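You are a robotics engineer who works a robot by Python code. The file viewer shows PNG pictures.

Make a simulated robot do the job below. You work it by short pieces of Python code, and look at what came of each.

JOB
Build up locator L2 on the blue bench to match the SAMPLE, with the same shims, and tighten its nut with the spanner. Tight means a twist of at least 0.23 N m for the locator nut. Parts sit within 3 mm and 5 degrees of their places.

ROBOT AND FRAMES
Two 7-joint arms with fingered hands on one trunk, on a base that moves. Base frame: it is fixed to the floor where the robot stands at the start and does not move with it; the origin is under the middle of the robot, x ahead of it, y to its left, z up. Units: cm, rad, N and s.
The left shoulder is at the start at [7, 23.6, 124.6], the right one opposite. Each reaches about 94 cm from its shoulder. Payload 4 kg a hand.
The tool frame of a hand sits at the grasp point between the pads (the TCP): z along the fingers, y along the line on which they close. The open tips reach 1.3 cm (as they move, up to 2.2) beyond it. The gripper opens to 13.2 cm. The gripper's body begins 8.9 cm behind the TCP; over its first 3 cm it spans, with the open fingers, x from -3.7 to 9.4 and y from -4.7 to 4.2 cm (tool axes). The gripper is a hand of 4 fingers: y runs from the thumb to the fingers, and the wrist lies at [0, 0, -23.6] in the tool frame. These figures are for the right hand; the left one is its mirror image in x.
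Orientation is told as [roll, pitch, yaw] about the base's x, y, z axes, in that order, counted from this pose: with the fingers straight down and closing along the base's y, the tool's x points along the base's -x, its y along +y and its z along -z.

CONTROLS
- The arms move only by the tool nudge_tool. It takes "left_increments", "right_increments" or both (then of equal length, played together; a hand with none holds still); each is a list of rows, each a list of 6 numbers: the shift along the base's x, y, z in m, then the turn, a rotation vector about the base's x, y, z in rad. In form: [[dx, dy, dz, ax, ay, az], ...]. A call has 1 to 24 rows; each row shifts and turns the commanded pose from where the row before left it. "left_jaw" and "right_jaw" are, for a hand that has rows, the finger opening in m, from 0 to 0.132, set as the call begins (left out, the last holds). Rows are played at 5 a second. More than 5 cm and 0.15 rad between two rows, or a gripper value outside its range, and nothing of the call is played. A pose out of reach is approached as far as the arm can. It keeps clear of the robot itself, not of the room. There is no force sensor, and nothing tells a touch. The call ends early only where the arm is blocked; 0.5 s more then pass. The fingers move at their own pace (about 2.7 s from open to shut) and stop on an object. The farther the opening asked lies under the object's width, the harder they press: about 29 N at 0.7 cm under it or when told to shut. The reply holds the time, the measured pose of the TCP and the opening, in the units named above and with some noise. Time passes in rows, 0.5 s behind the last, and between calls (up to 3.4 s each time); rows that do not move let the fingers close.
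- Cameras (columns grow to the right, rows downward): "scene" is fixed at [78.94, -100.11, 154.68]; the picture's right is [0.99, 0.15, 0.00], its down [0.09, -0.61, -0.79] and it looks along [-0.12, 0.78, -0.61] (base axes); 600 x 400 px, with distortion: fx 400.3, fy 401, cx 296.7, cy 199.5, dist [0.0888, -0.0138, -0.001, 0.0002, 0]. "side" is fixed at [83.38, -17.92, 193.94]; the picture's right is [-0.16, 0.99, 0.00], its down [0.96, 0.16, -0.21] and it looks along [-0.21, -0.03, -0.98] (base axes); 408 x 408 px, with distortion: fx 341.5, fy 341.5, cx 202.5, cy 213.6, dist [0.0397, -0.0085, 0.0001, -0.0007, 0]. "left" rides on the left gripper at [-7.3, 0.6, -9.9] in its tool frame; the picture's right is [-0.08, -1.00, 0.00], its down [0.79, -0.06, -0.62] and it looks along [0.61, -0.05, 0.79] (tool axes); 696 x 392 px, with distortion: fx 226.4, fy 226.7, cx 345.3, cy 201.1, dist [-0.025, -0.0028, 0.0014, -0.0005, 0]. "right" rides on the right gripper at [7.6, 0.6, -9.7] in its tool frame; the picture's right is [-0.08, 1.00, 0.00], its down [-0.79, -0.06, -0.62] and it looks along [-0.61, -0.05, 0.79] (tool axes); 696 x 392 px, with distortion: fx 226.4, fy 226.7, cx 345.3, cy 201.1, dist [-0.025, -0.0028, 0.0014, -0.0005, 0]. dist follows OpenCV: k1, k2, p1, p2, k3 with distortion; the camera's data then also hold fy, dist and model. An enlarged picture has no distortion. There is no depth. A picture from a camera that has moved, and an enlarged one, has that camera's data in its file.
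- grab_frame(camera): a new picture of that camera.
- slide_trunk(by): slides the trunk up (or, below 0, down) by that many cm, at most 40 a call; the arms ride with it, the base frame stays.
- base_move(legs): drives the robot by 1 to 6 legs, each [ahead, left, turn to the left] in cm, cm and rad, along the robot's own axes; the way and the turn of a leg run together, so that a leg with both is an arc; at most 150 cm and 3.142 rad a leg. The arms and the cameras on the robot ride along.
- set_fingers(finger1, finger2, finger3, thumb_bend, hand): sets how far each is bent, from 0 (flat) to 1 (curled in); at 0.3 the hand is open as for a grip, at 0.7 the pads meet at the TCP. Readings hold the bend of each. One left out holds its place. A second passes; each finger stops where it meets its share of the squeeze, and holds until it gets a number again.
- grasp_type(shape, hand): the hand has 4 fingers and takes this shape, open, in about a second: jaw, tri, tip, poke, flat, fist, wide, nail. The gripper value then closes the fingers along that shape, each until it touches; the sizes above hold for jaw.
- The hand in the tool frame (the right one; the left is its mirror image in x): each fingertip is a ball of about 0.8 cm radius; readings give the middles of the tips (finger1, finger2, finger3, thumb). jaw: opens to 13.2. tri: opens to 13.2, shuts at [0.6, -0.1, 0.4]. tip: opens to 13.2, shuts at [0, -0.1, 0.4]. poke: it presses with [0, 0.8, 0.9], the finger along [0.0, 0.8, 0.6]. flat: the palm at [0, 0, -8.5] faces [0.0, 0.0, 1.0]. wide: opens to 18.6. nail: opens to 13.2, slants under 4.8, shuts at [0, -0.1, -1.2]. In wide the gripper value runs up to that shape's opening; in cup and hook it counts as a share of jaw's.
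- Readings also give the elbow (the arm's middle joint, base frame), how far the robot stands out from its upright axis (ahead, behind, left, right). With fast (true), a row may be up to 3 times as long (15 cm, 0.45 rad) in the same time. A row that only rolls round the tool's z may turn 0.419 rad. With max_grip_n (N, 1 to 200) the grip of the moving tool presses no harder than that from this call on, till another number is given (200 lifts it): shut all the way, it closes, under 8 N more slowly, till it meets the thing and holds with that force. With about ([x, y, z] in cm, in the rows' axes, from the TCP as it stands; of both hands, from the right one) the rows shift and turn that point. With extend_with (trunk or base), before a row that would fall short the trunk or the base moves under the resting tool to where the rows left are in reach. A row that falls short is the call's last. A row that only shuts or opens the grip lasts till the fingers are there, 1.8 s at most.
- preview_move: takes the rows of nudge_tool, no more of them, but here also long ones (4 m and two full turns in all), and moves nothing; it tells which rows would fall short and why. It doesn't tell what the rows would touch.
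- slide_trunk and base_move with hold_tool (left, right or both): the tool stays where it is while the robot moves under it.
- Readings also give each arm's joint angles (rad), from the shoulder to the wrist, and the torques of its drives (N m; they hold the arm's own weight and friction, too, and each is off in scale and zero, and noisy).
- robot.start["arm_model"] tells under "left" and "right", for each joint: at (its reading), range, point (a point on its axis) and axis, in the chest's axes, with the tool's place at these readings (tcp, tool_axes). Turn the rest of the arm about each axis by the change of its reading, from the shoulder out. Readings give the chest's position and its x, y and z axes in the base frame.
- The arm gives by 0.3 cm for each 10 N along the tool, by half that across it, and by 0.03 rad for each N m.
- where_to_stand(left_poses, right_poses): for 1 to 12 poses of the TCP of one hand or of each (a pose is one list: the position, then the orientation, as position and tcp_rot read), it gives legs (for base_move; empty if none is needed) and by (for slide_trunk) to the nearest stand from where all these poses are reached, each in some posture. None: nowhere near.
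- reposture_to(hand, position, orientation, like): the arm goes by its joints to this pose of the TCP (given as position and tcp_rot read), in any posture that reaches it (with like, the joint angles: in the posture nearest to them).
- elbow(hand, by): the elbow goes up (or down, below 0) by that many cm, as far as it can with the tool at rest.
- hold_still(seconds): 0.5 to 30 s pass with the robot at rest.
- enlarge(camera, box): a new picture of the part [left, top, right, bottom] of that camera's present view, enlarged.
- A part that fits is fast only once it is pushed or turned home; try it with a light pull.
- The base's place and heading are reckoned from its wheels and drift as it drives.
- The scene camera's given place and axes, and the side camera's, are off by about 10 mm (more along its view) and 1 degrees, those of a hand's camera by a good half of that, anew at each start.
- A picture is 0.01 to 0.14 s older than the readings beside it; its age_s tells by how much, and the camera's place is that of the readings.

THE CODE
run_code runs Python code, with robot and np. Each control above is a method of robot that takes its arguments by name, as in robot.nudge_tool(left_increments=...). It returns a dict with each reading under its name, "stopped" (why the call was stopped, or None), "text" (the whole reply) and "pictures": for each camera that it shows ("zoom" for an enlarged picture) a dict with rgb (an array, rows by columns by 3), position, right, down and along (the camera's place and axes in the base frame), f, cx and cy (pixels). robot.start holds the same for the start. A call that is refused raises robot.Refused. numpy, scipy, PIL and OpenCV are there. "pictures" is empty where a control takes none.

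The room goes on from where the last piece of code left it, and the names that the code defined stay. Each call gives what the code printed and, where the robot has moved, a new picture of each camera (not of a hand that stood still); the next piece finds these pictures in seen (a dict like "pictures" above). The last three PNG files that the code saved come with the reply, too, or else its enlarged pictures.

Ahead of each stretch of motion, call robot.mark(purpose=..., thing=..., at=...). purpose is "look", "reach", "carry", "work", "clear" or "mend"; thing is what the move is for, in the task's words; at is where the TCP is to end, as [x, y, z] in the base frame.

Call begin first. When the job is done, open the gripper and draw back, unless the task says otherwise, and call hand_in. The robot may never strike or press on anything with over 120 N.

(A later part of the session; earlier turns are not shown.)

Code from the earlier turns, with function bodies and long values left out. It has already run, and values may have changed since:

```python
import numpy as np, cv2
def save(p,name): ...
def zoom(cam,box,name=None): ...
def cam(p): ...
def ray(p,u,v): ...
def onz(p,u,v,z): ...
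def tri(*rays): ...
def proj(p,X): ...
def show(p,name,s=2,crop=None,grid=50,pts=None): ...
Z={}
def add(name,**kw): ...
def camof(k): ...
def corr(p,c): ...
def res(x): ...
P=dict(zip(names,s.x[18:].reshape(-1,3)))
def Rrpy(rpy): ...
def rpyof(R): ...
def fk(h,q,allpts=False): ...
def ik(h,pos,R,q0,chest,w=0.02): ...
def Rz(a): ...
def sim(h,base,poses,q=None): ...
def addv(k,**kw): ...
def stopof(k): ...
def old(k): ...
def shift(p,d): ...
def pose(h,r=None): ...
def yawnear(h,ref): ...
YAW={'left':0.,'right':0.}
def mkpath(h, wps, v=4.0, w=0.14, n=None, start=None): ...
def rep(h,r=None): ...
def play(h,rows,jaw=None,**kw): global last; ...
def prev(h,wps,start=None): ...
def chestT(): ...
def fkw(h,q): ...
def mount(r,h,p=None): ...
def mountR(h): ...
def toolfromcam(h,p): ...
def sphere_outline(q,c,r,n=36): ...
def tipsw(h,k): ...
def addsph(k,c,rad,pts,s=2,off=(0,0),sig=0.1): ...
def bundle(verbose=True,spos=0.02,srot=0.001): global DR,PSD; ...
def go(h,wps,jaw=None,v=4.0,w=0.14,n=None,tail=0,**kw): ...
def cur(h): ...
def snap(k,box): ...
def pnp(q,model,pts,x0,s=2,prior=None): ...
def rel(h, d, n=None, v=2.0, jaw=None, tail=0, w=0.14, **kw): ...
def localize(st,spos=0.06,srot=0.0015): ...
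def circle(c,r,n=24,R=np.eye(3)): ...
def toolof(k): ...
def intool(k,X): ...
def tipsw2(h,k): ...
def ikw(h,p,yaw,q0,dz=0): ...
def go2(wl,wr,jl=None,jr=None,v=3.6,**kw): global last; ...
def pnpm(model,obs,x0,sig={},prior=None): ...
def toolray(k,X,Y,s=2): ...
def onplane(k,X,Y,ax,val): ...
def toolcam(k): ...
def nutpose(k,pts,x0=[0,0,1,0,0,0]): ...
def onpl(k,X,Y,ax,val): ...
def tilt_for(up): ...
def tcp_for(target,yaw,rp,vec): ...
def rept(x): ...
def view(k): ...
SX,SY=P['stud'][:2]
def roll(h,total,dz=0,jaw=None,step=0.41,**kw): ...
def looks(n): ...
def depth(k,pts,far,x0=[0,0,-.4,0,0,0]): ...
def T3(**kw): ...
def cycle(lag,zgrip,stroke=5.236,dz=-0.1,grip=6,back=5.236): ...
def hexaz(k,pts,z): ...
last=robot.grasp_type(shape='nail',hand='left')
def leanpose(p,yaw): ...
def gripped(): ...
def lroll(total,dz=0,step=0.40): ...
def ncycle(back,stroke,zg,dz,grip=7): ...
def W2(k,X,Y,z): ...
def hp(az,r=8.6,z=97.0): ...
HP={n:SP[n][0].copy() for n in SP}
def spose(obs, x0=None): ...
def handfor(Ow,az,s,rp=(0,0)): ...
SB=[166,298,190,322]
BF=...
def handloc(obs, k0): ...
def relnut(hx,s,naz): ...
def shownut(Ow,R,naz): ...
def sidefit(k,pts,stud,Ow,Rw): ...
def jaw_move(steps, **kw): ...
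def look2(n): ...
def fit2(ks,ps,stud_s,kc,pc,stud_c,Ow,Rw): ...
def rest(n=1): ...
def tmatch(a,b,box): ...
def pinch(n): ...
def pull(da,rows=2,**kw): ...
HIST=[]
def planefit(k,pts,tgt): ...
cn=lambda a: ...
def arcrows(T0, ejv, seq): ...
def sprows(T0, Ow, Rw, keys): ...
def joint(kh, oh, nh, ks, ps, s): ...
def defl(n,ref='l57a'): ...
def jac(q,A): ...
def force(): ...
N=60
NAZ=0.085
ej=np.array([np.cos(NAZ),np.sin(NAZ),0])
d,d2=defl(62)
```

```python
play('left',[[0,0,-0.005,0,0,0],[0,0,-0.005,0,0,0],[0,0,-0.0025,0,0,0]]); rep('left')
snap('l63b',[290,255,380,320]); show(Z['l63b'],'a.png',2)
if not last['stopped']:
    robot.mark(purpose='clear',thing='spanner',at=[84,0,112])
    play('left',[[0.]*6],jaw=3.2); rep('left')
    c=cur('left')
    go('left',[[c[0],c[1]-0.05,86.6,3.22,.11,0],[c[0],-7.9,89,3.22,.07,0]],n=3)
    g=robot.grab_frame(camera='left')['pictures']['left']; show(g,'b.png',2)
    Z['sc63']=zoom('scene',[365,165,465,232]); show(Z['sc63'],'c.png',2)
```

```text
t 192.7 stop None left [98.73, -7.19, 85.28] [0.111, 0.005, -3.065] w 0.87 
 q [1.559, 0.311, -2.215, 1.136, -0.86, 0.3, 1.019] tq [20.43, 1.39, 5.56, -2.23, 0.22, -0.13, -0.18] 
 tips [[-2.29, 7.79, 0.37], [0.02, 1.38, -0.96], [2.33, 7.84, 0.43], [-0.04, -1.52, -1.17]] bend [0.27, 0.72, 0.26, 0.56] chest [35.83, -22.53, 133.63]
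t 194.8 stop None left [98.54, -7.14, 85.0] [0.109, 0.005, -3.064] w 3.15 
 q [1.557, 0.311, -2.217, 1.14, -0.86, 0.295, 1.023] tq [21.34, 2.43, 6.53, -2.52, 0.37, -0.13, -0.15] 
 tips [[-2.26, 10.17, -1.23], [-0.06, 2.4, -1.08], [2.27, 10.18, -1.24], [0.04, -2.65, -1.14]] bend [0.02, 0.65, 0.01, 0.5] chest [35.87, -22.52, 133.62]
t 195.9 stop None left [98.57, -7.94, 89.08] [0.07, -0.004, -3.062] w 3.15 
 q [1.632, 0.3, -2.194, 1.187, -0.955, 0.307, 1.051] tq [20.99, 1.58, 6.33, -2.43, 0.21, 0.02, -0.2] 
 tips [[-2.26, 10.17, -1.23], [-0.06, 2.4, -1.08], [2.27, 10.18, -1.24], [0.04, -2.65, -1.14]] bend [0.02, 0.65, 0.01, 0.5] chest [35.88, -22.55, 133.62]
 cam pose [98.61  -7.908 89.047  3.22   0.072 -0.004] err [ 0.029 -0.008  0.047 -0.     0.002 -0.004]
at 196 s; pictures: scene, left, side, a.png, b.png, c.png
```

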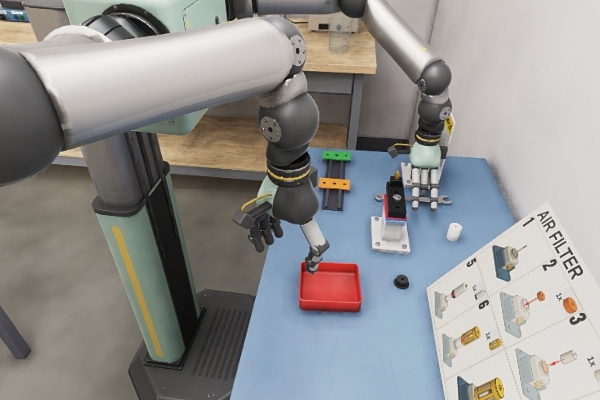

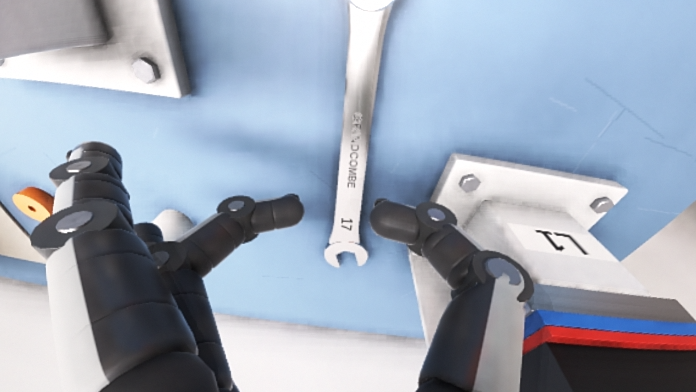

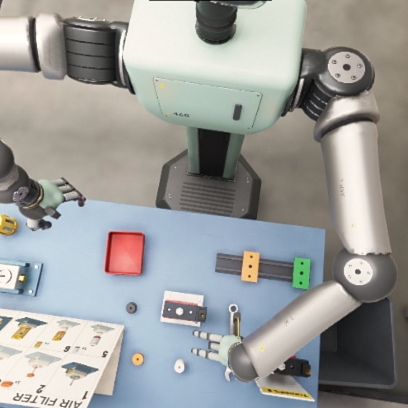

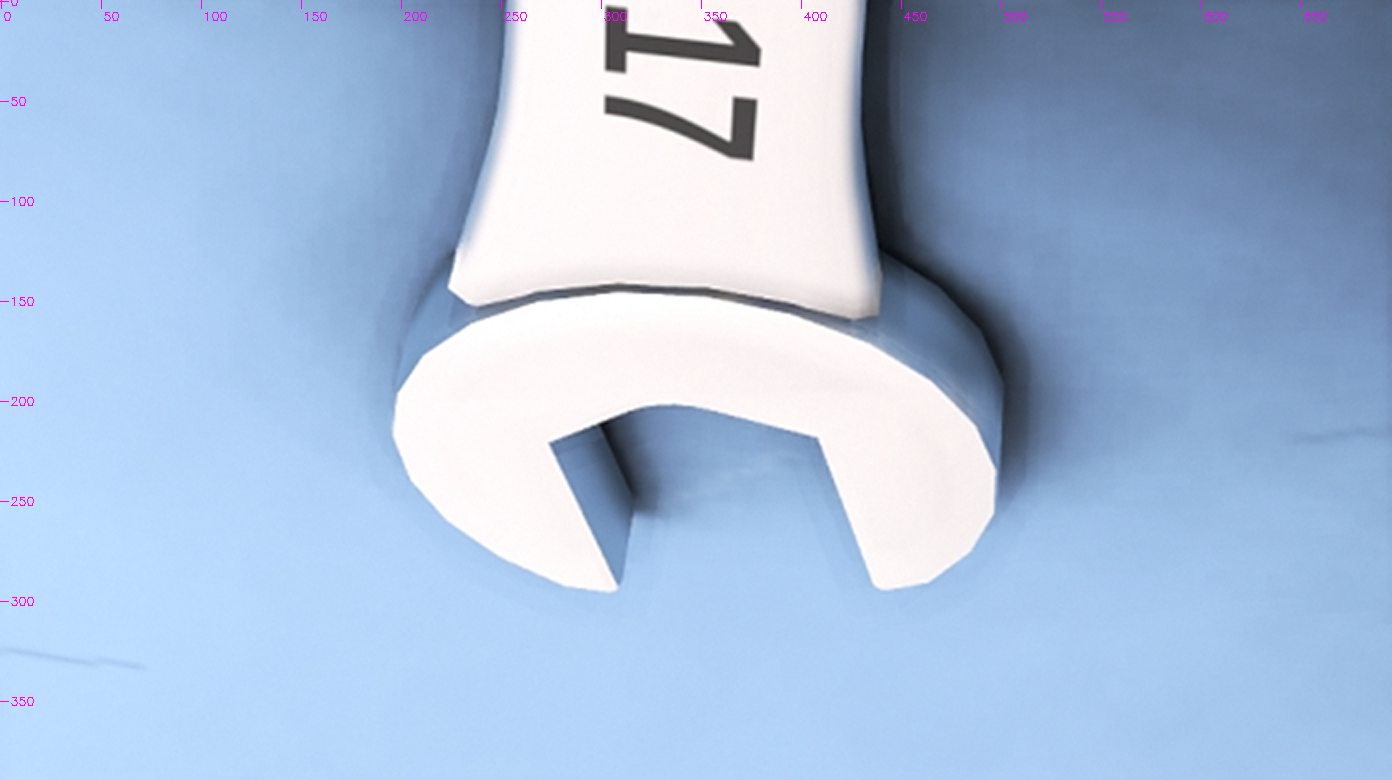

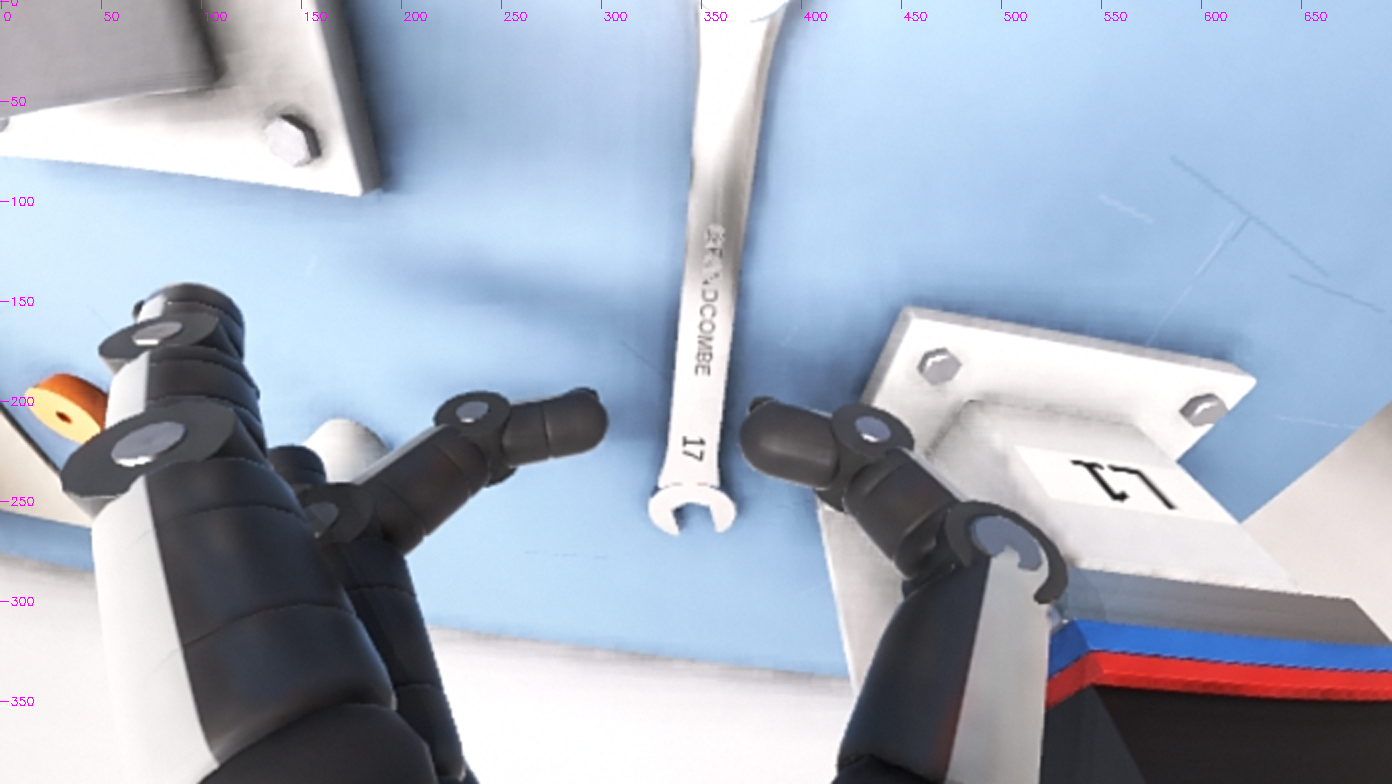

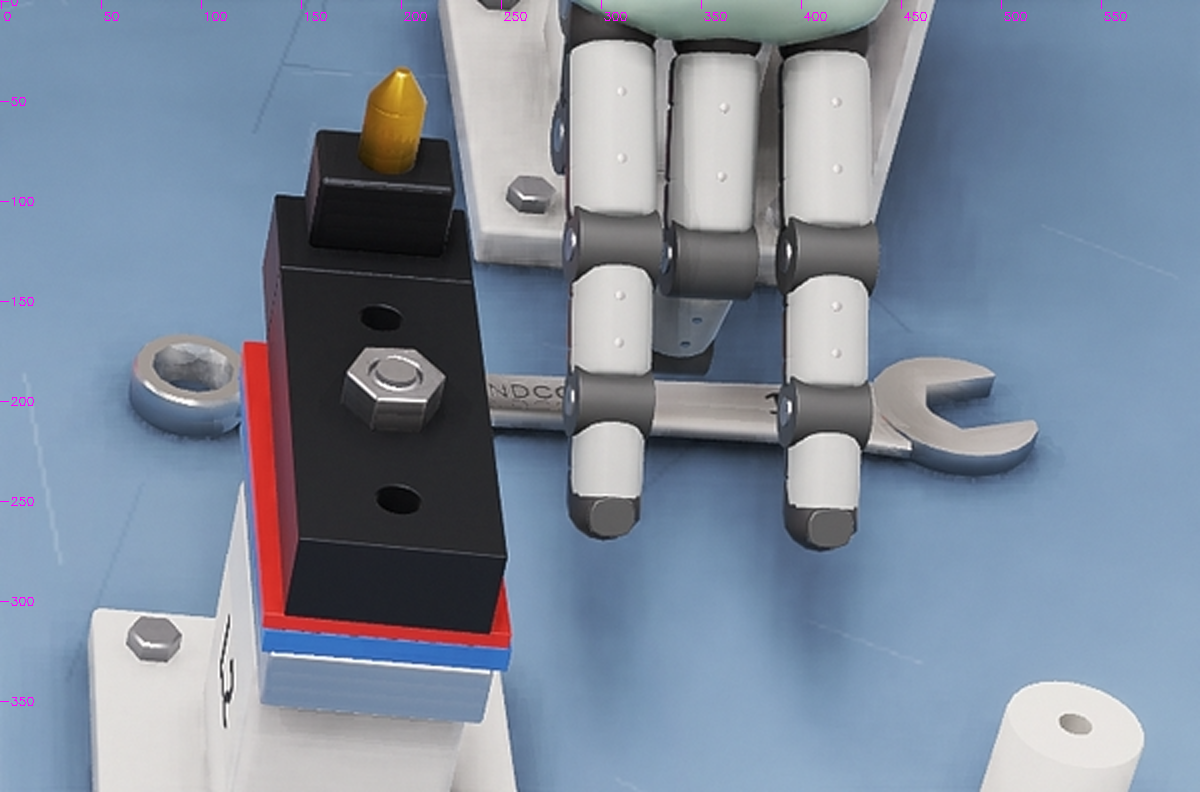

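```python
wps=[[98.5,-8.0,97,3.22,.03,0],[97.3,-7.0,104,3.2],[90,-2,109,3.1],[78,5,111,3.0]]
robot.mark(purpose='clear',thing='spanner',at=[78,5,111])
go('left',wps,v=4.0)
Z['sc64']=zoom('scene',[345,115,480,255]); show(Z['sc64'],'a.png',2)
Z['si64']=zoom('side',[150,250,320,400]); show(Z['si64'],'b.png',2)
snap('r64a',[325,255,400,330]); show(Z['r64a'],'c.png',2)
```

```text
t 198.9 stop None left [78.12, 5.04, 111.13] [0.0, -0.003, 2.999] w 3.15 
 q [2.332, 0.944, -2.203, 2.225, -1.326, 0.34, 1.049] tq [11.06, -4.57, 6.29, -2.81, 0.07, -0.02, -0.16] 
 tips [[-2.26, 10.17, -1.23], [-0.06, 2.4, -1.08], [2.27, 10.18, -1.24], [0.04, -2.65, -1.14]] bend [0.02, 0.65, 0.02, 0.5] chest [35.85, -22.47, 133.52]
 cam pose [ 78.082   5.086 111.098   2.997   0.     -0.002] err [ 0.082  0.086  0.098 -0.003  0.    -0.002]
at 199 s; pictures: scene, left, side, a.png, b.png, c.png
```

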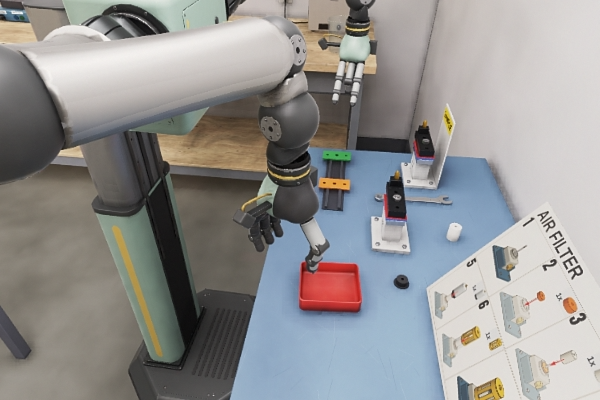

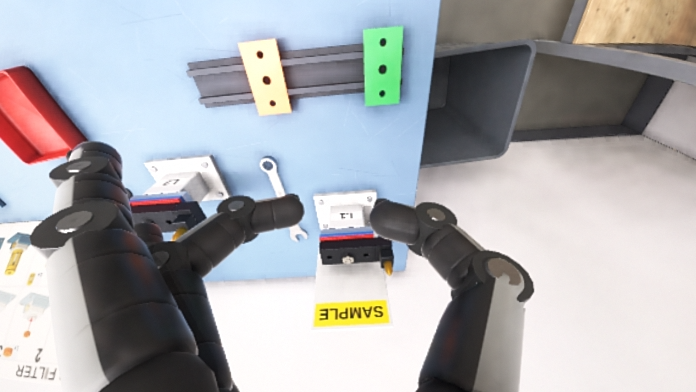

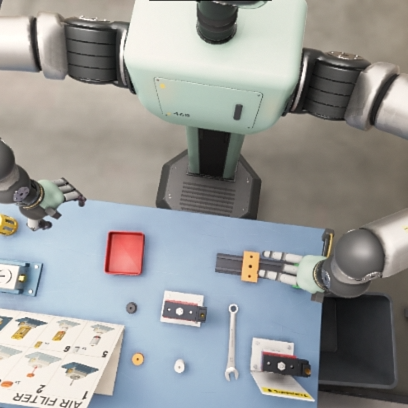

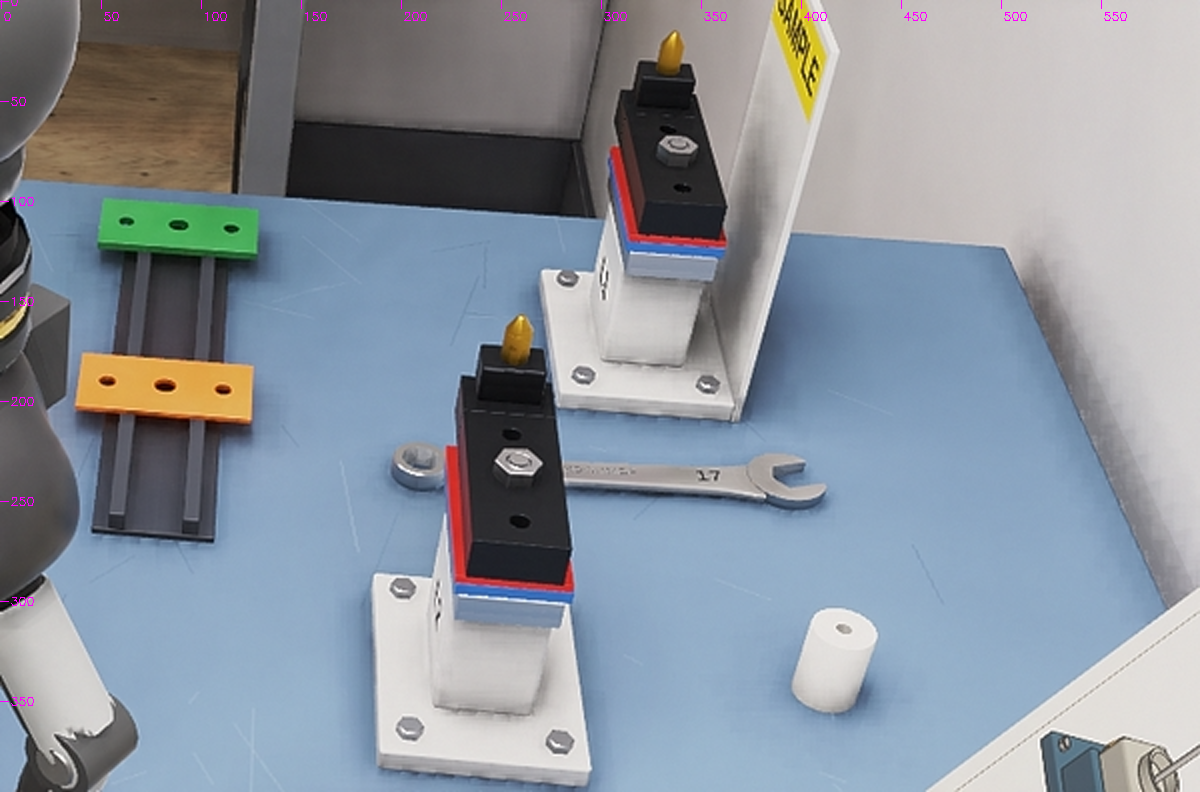

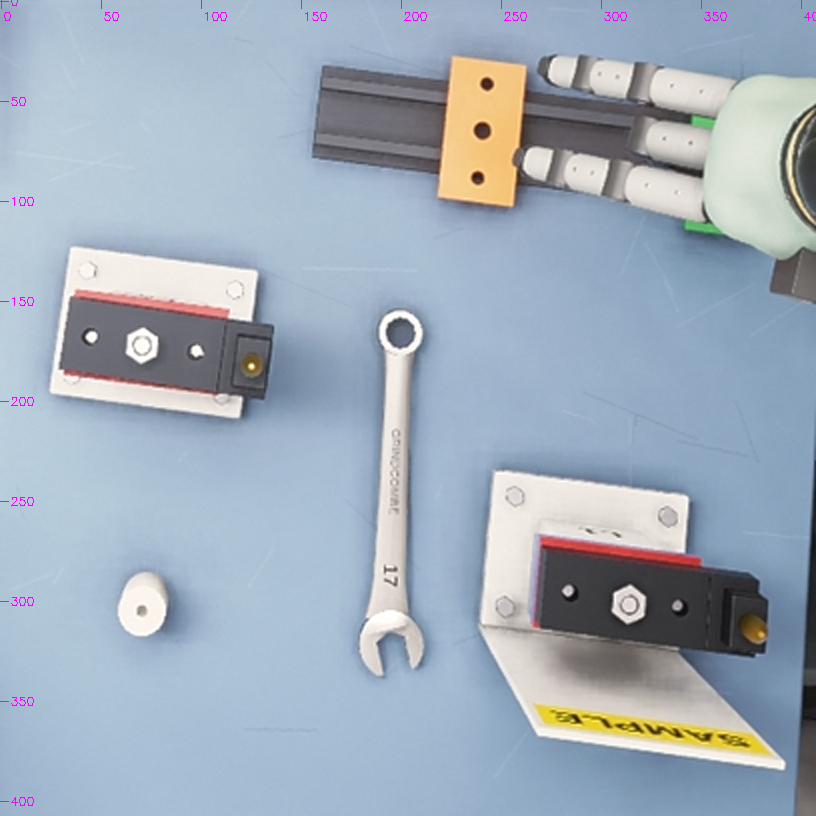

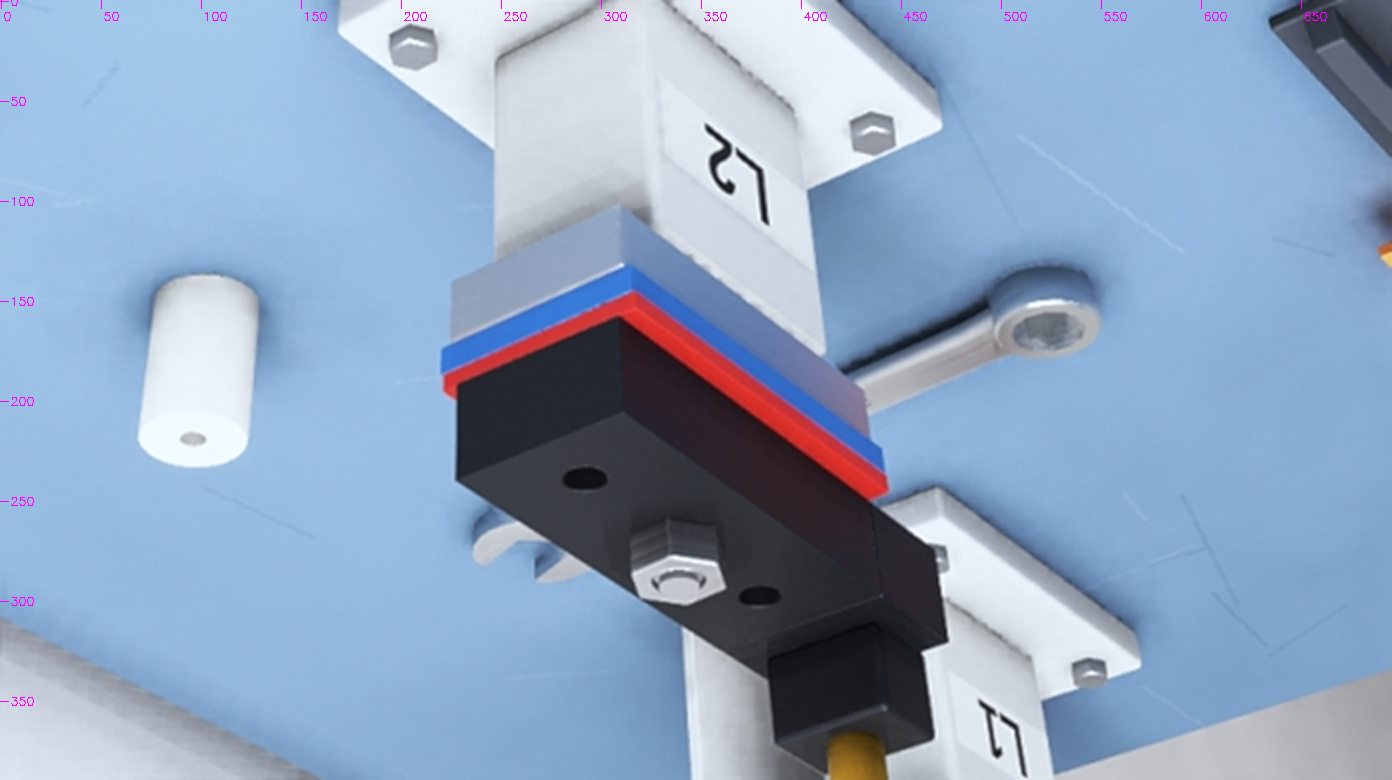

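```python
Z['si65']=zoom('side',SB); show(Z['si65'],'a.png',2)
Z['si65b']=zoom('side',[160,286,210,336]); show(Z['si65b'],'b.png',2)
print('same as at the end of the pull:',tmatch(Z['si62'],Z['si65'],(170,195,290,290)),' block vs earlier:',tmatch(Z['si41'],Z['si65b'],(230,150,390,300)),tmatch(Z['si41'],Z['si65b'],(15,110,110,260)))
a=np.arctan2(*(BF['hB']-BF['hA'])[1::-1]); print('block angle off',np.degrees(a-1.599),'block off',((BF['hA']+BF['hB'])/2)[:2]-[SX,SY])
print('spanner ring',W2('si64',401,331,86.07),'was',P['ring'],'throat',W2('si64',388,636,85.66),'was',HP['thr'])
```

```text
same as at the end of the pull: [-0.03  0.04  1.  ]  block vs earlier: [0.07 0.   1.  ] [0.07 0.08 1.  ]
block angle off -1.0667711600679308 block off [-0.011 -0.054]
spanner ring [88.913 -8.067 86.07 ] was [88.548 -6.891 86.074] throat [106.771  -6.391  85.66 ] was [106.101  -5.611  85.665]
at 199 s; pictures: a.png, b.png
```

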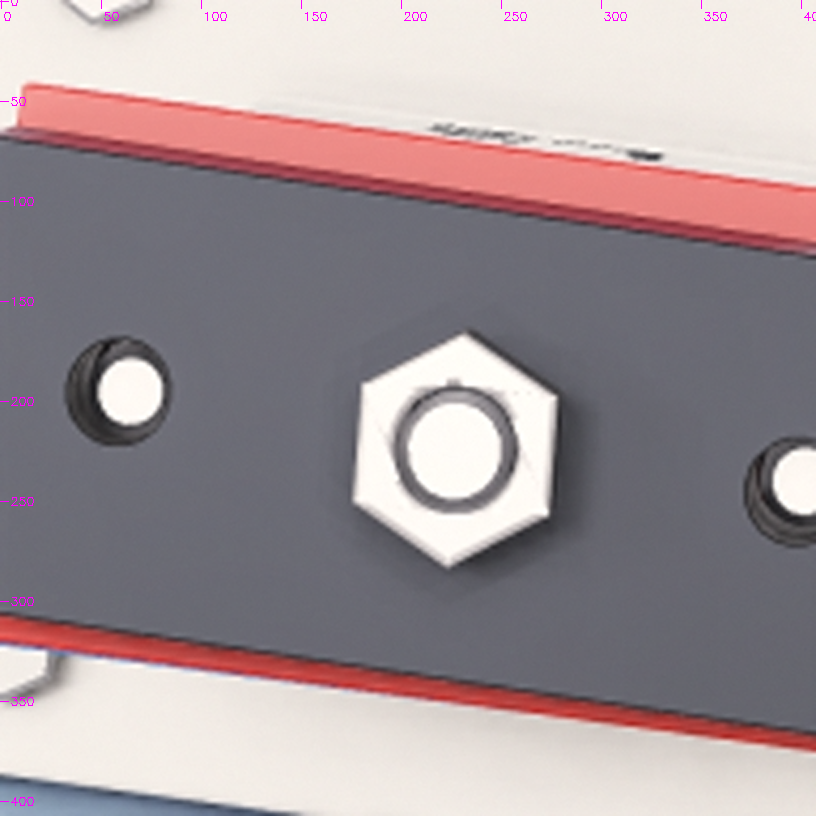

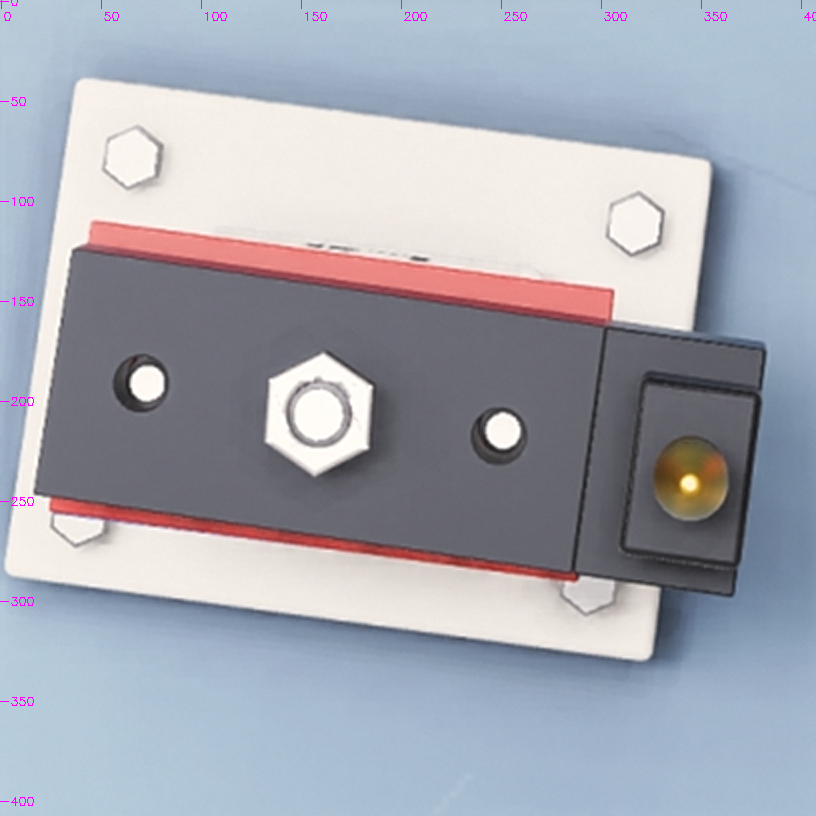

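Request:
hand_in()

```text
Handed in.
```

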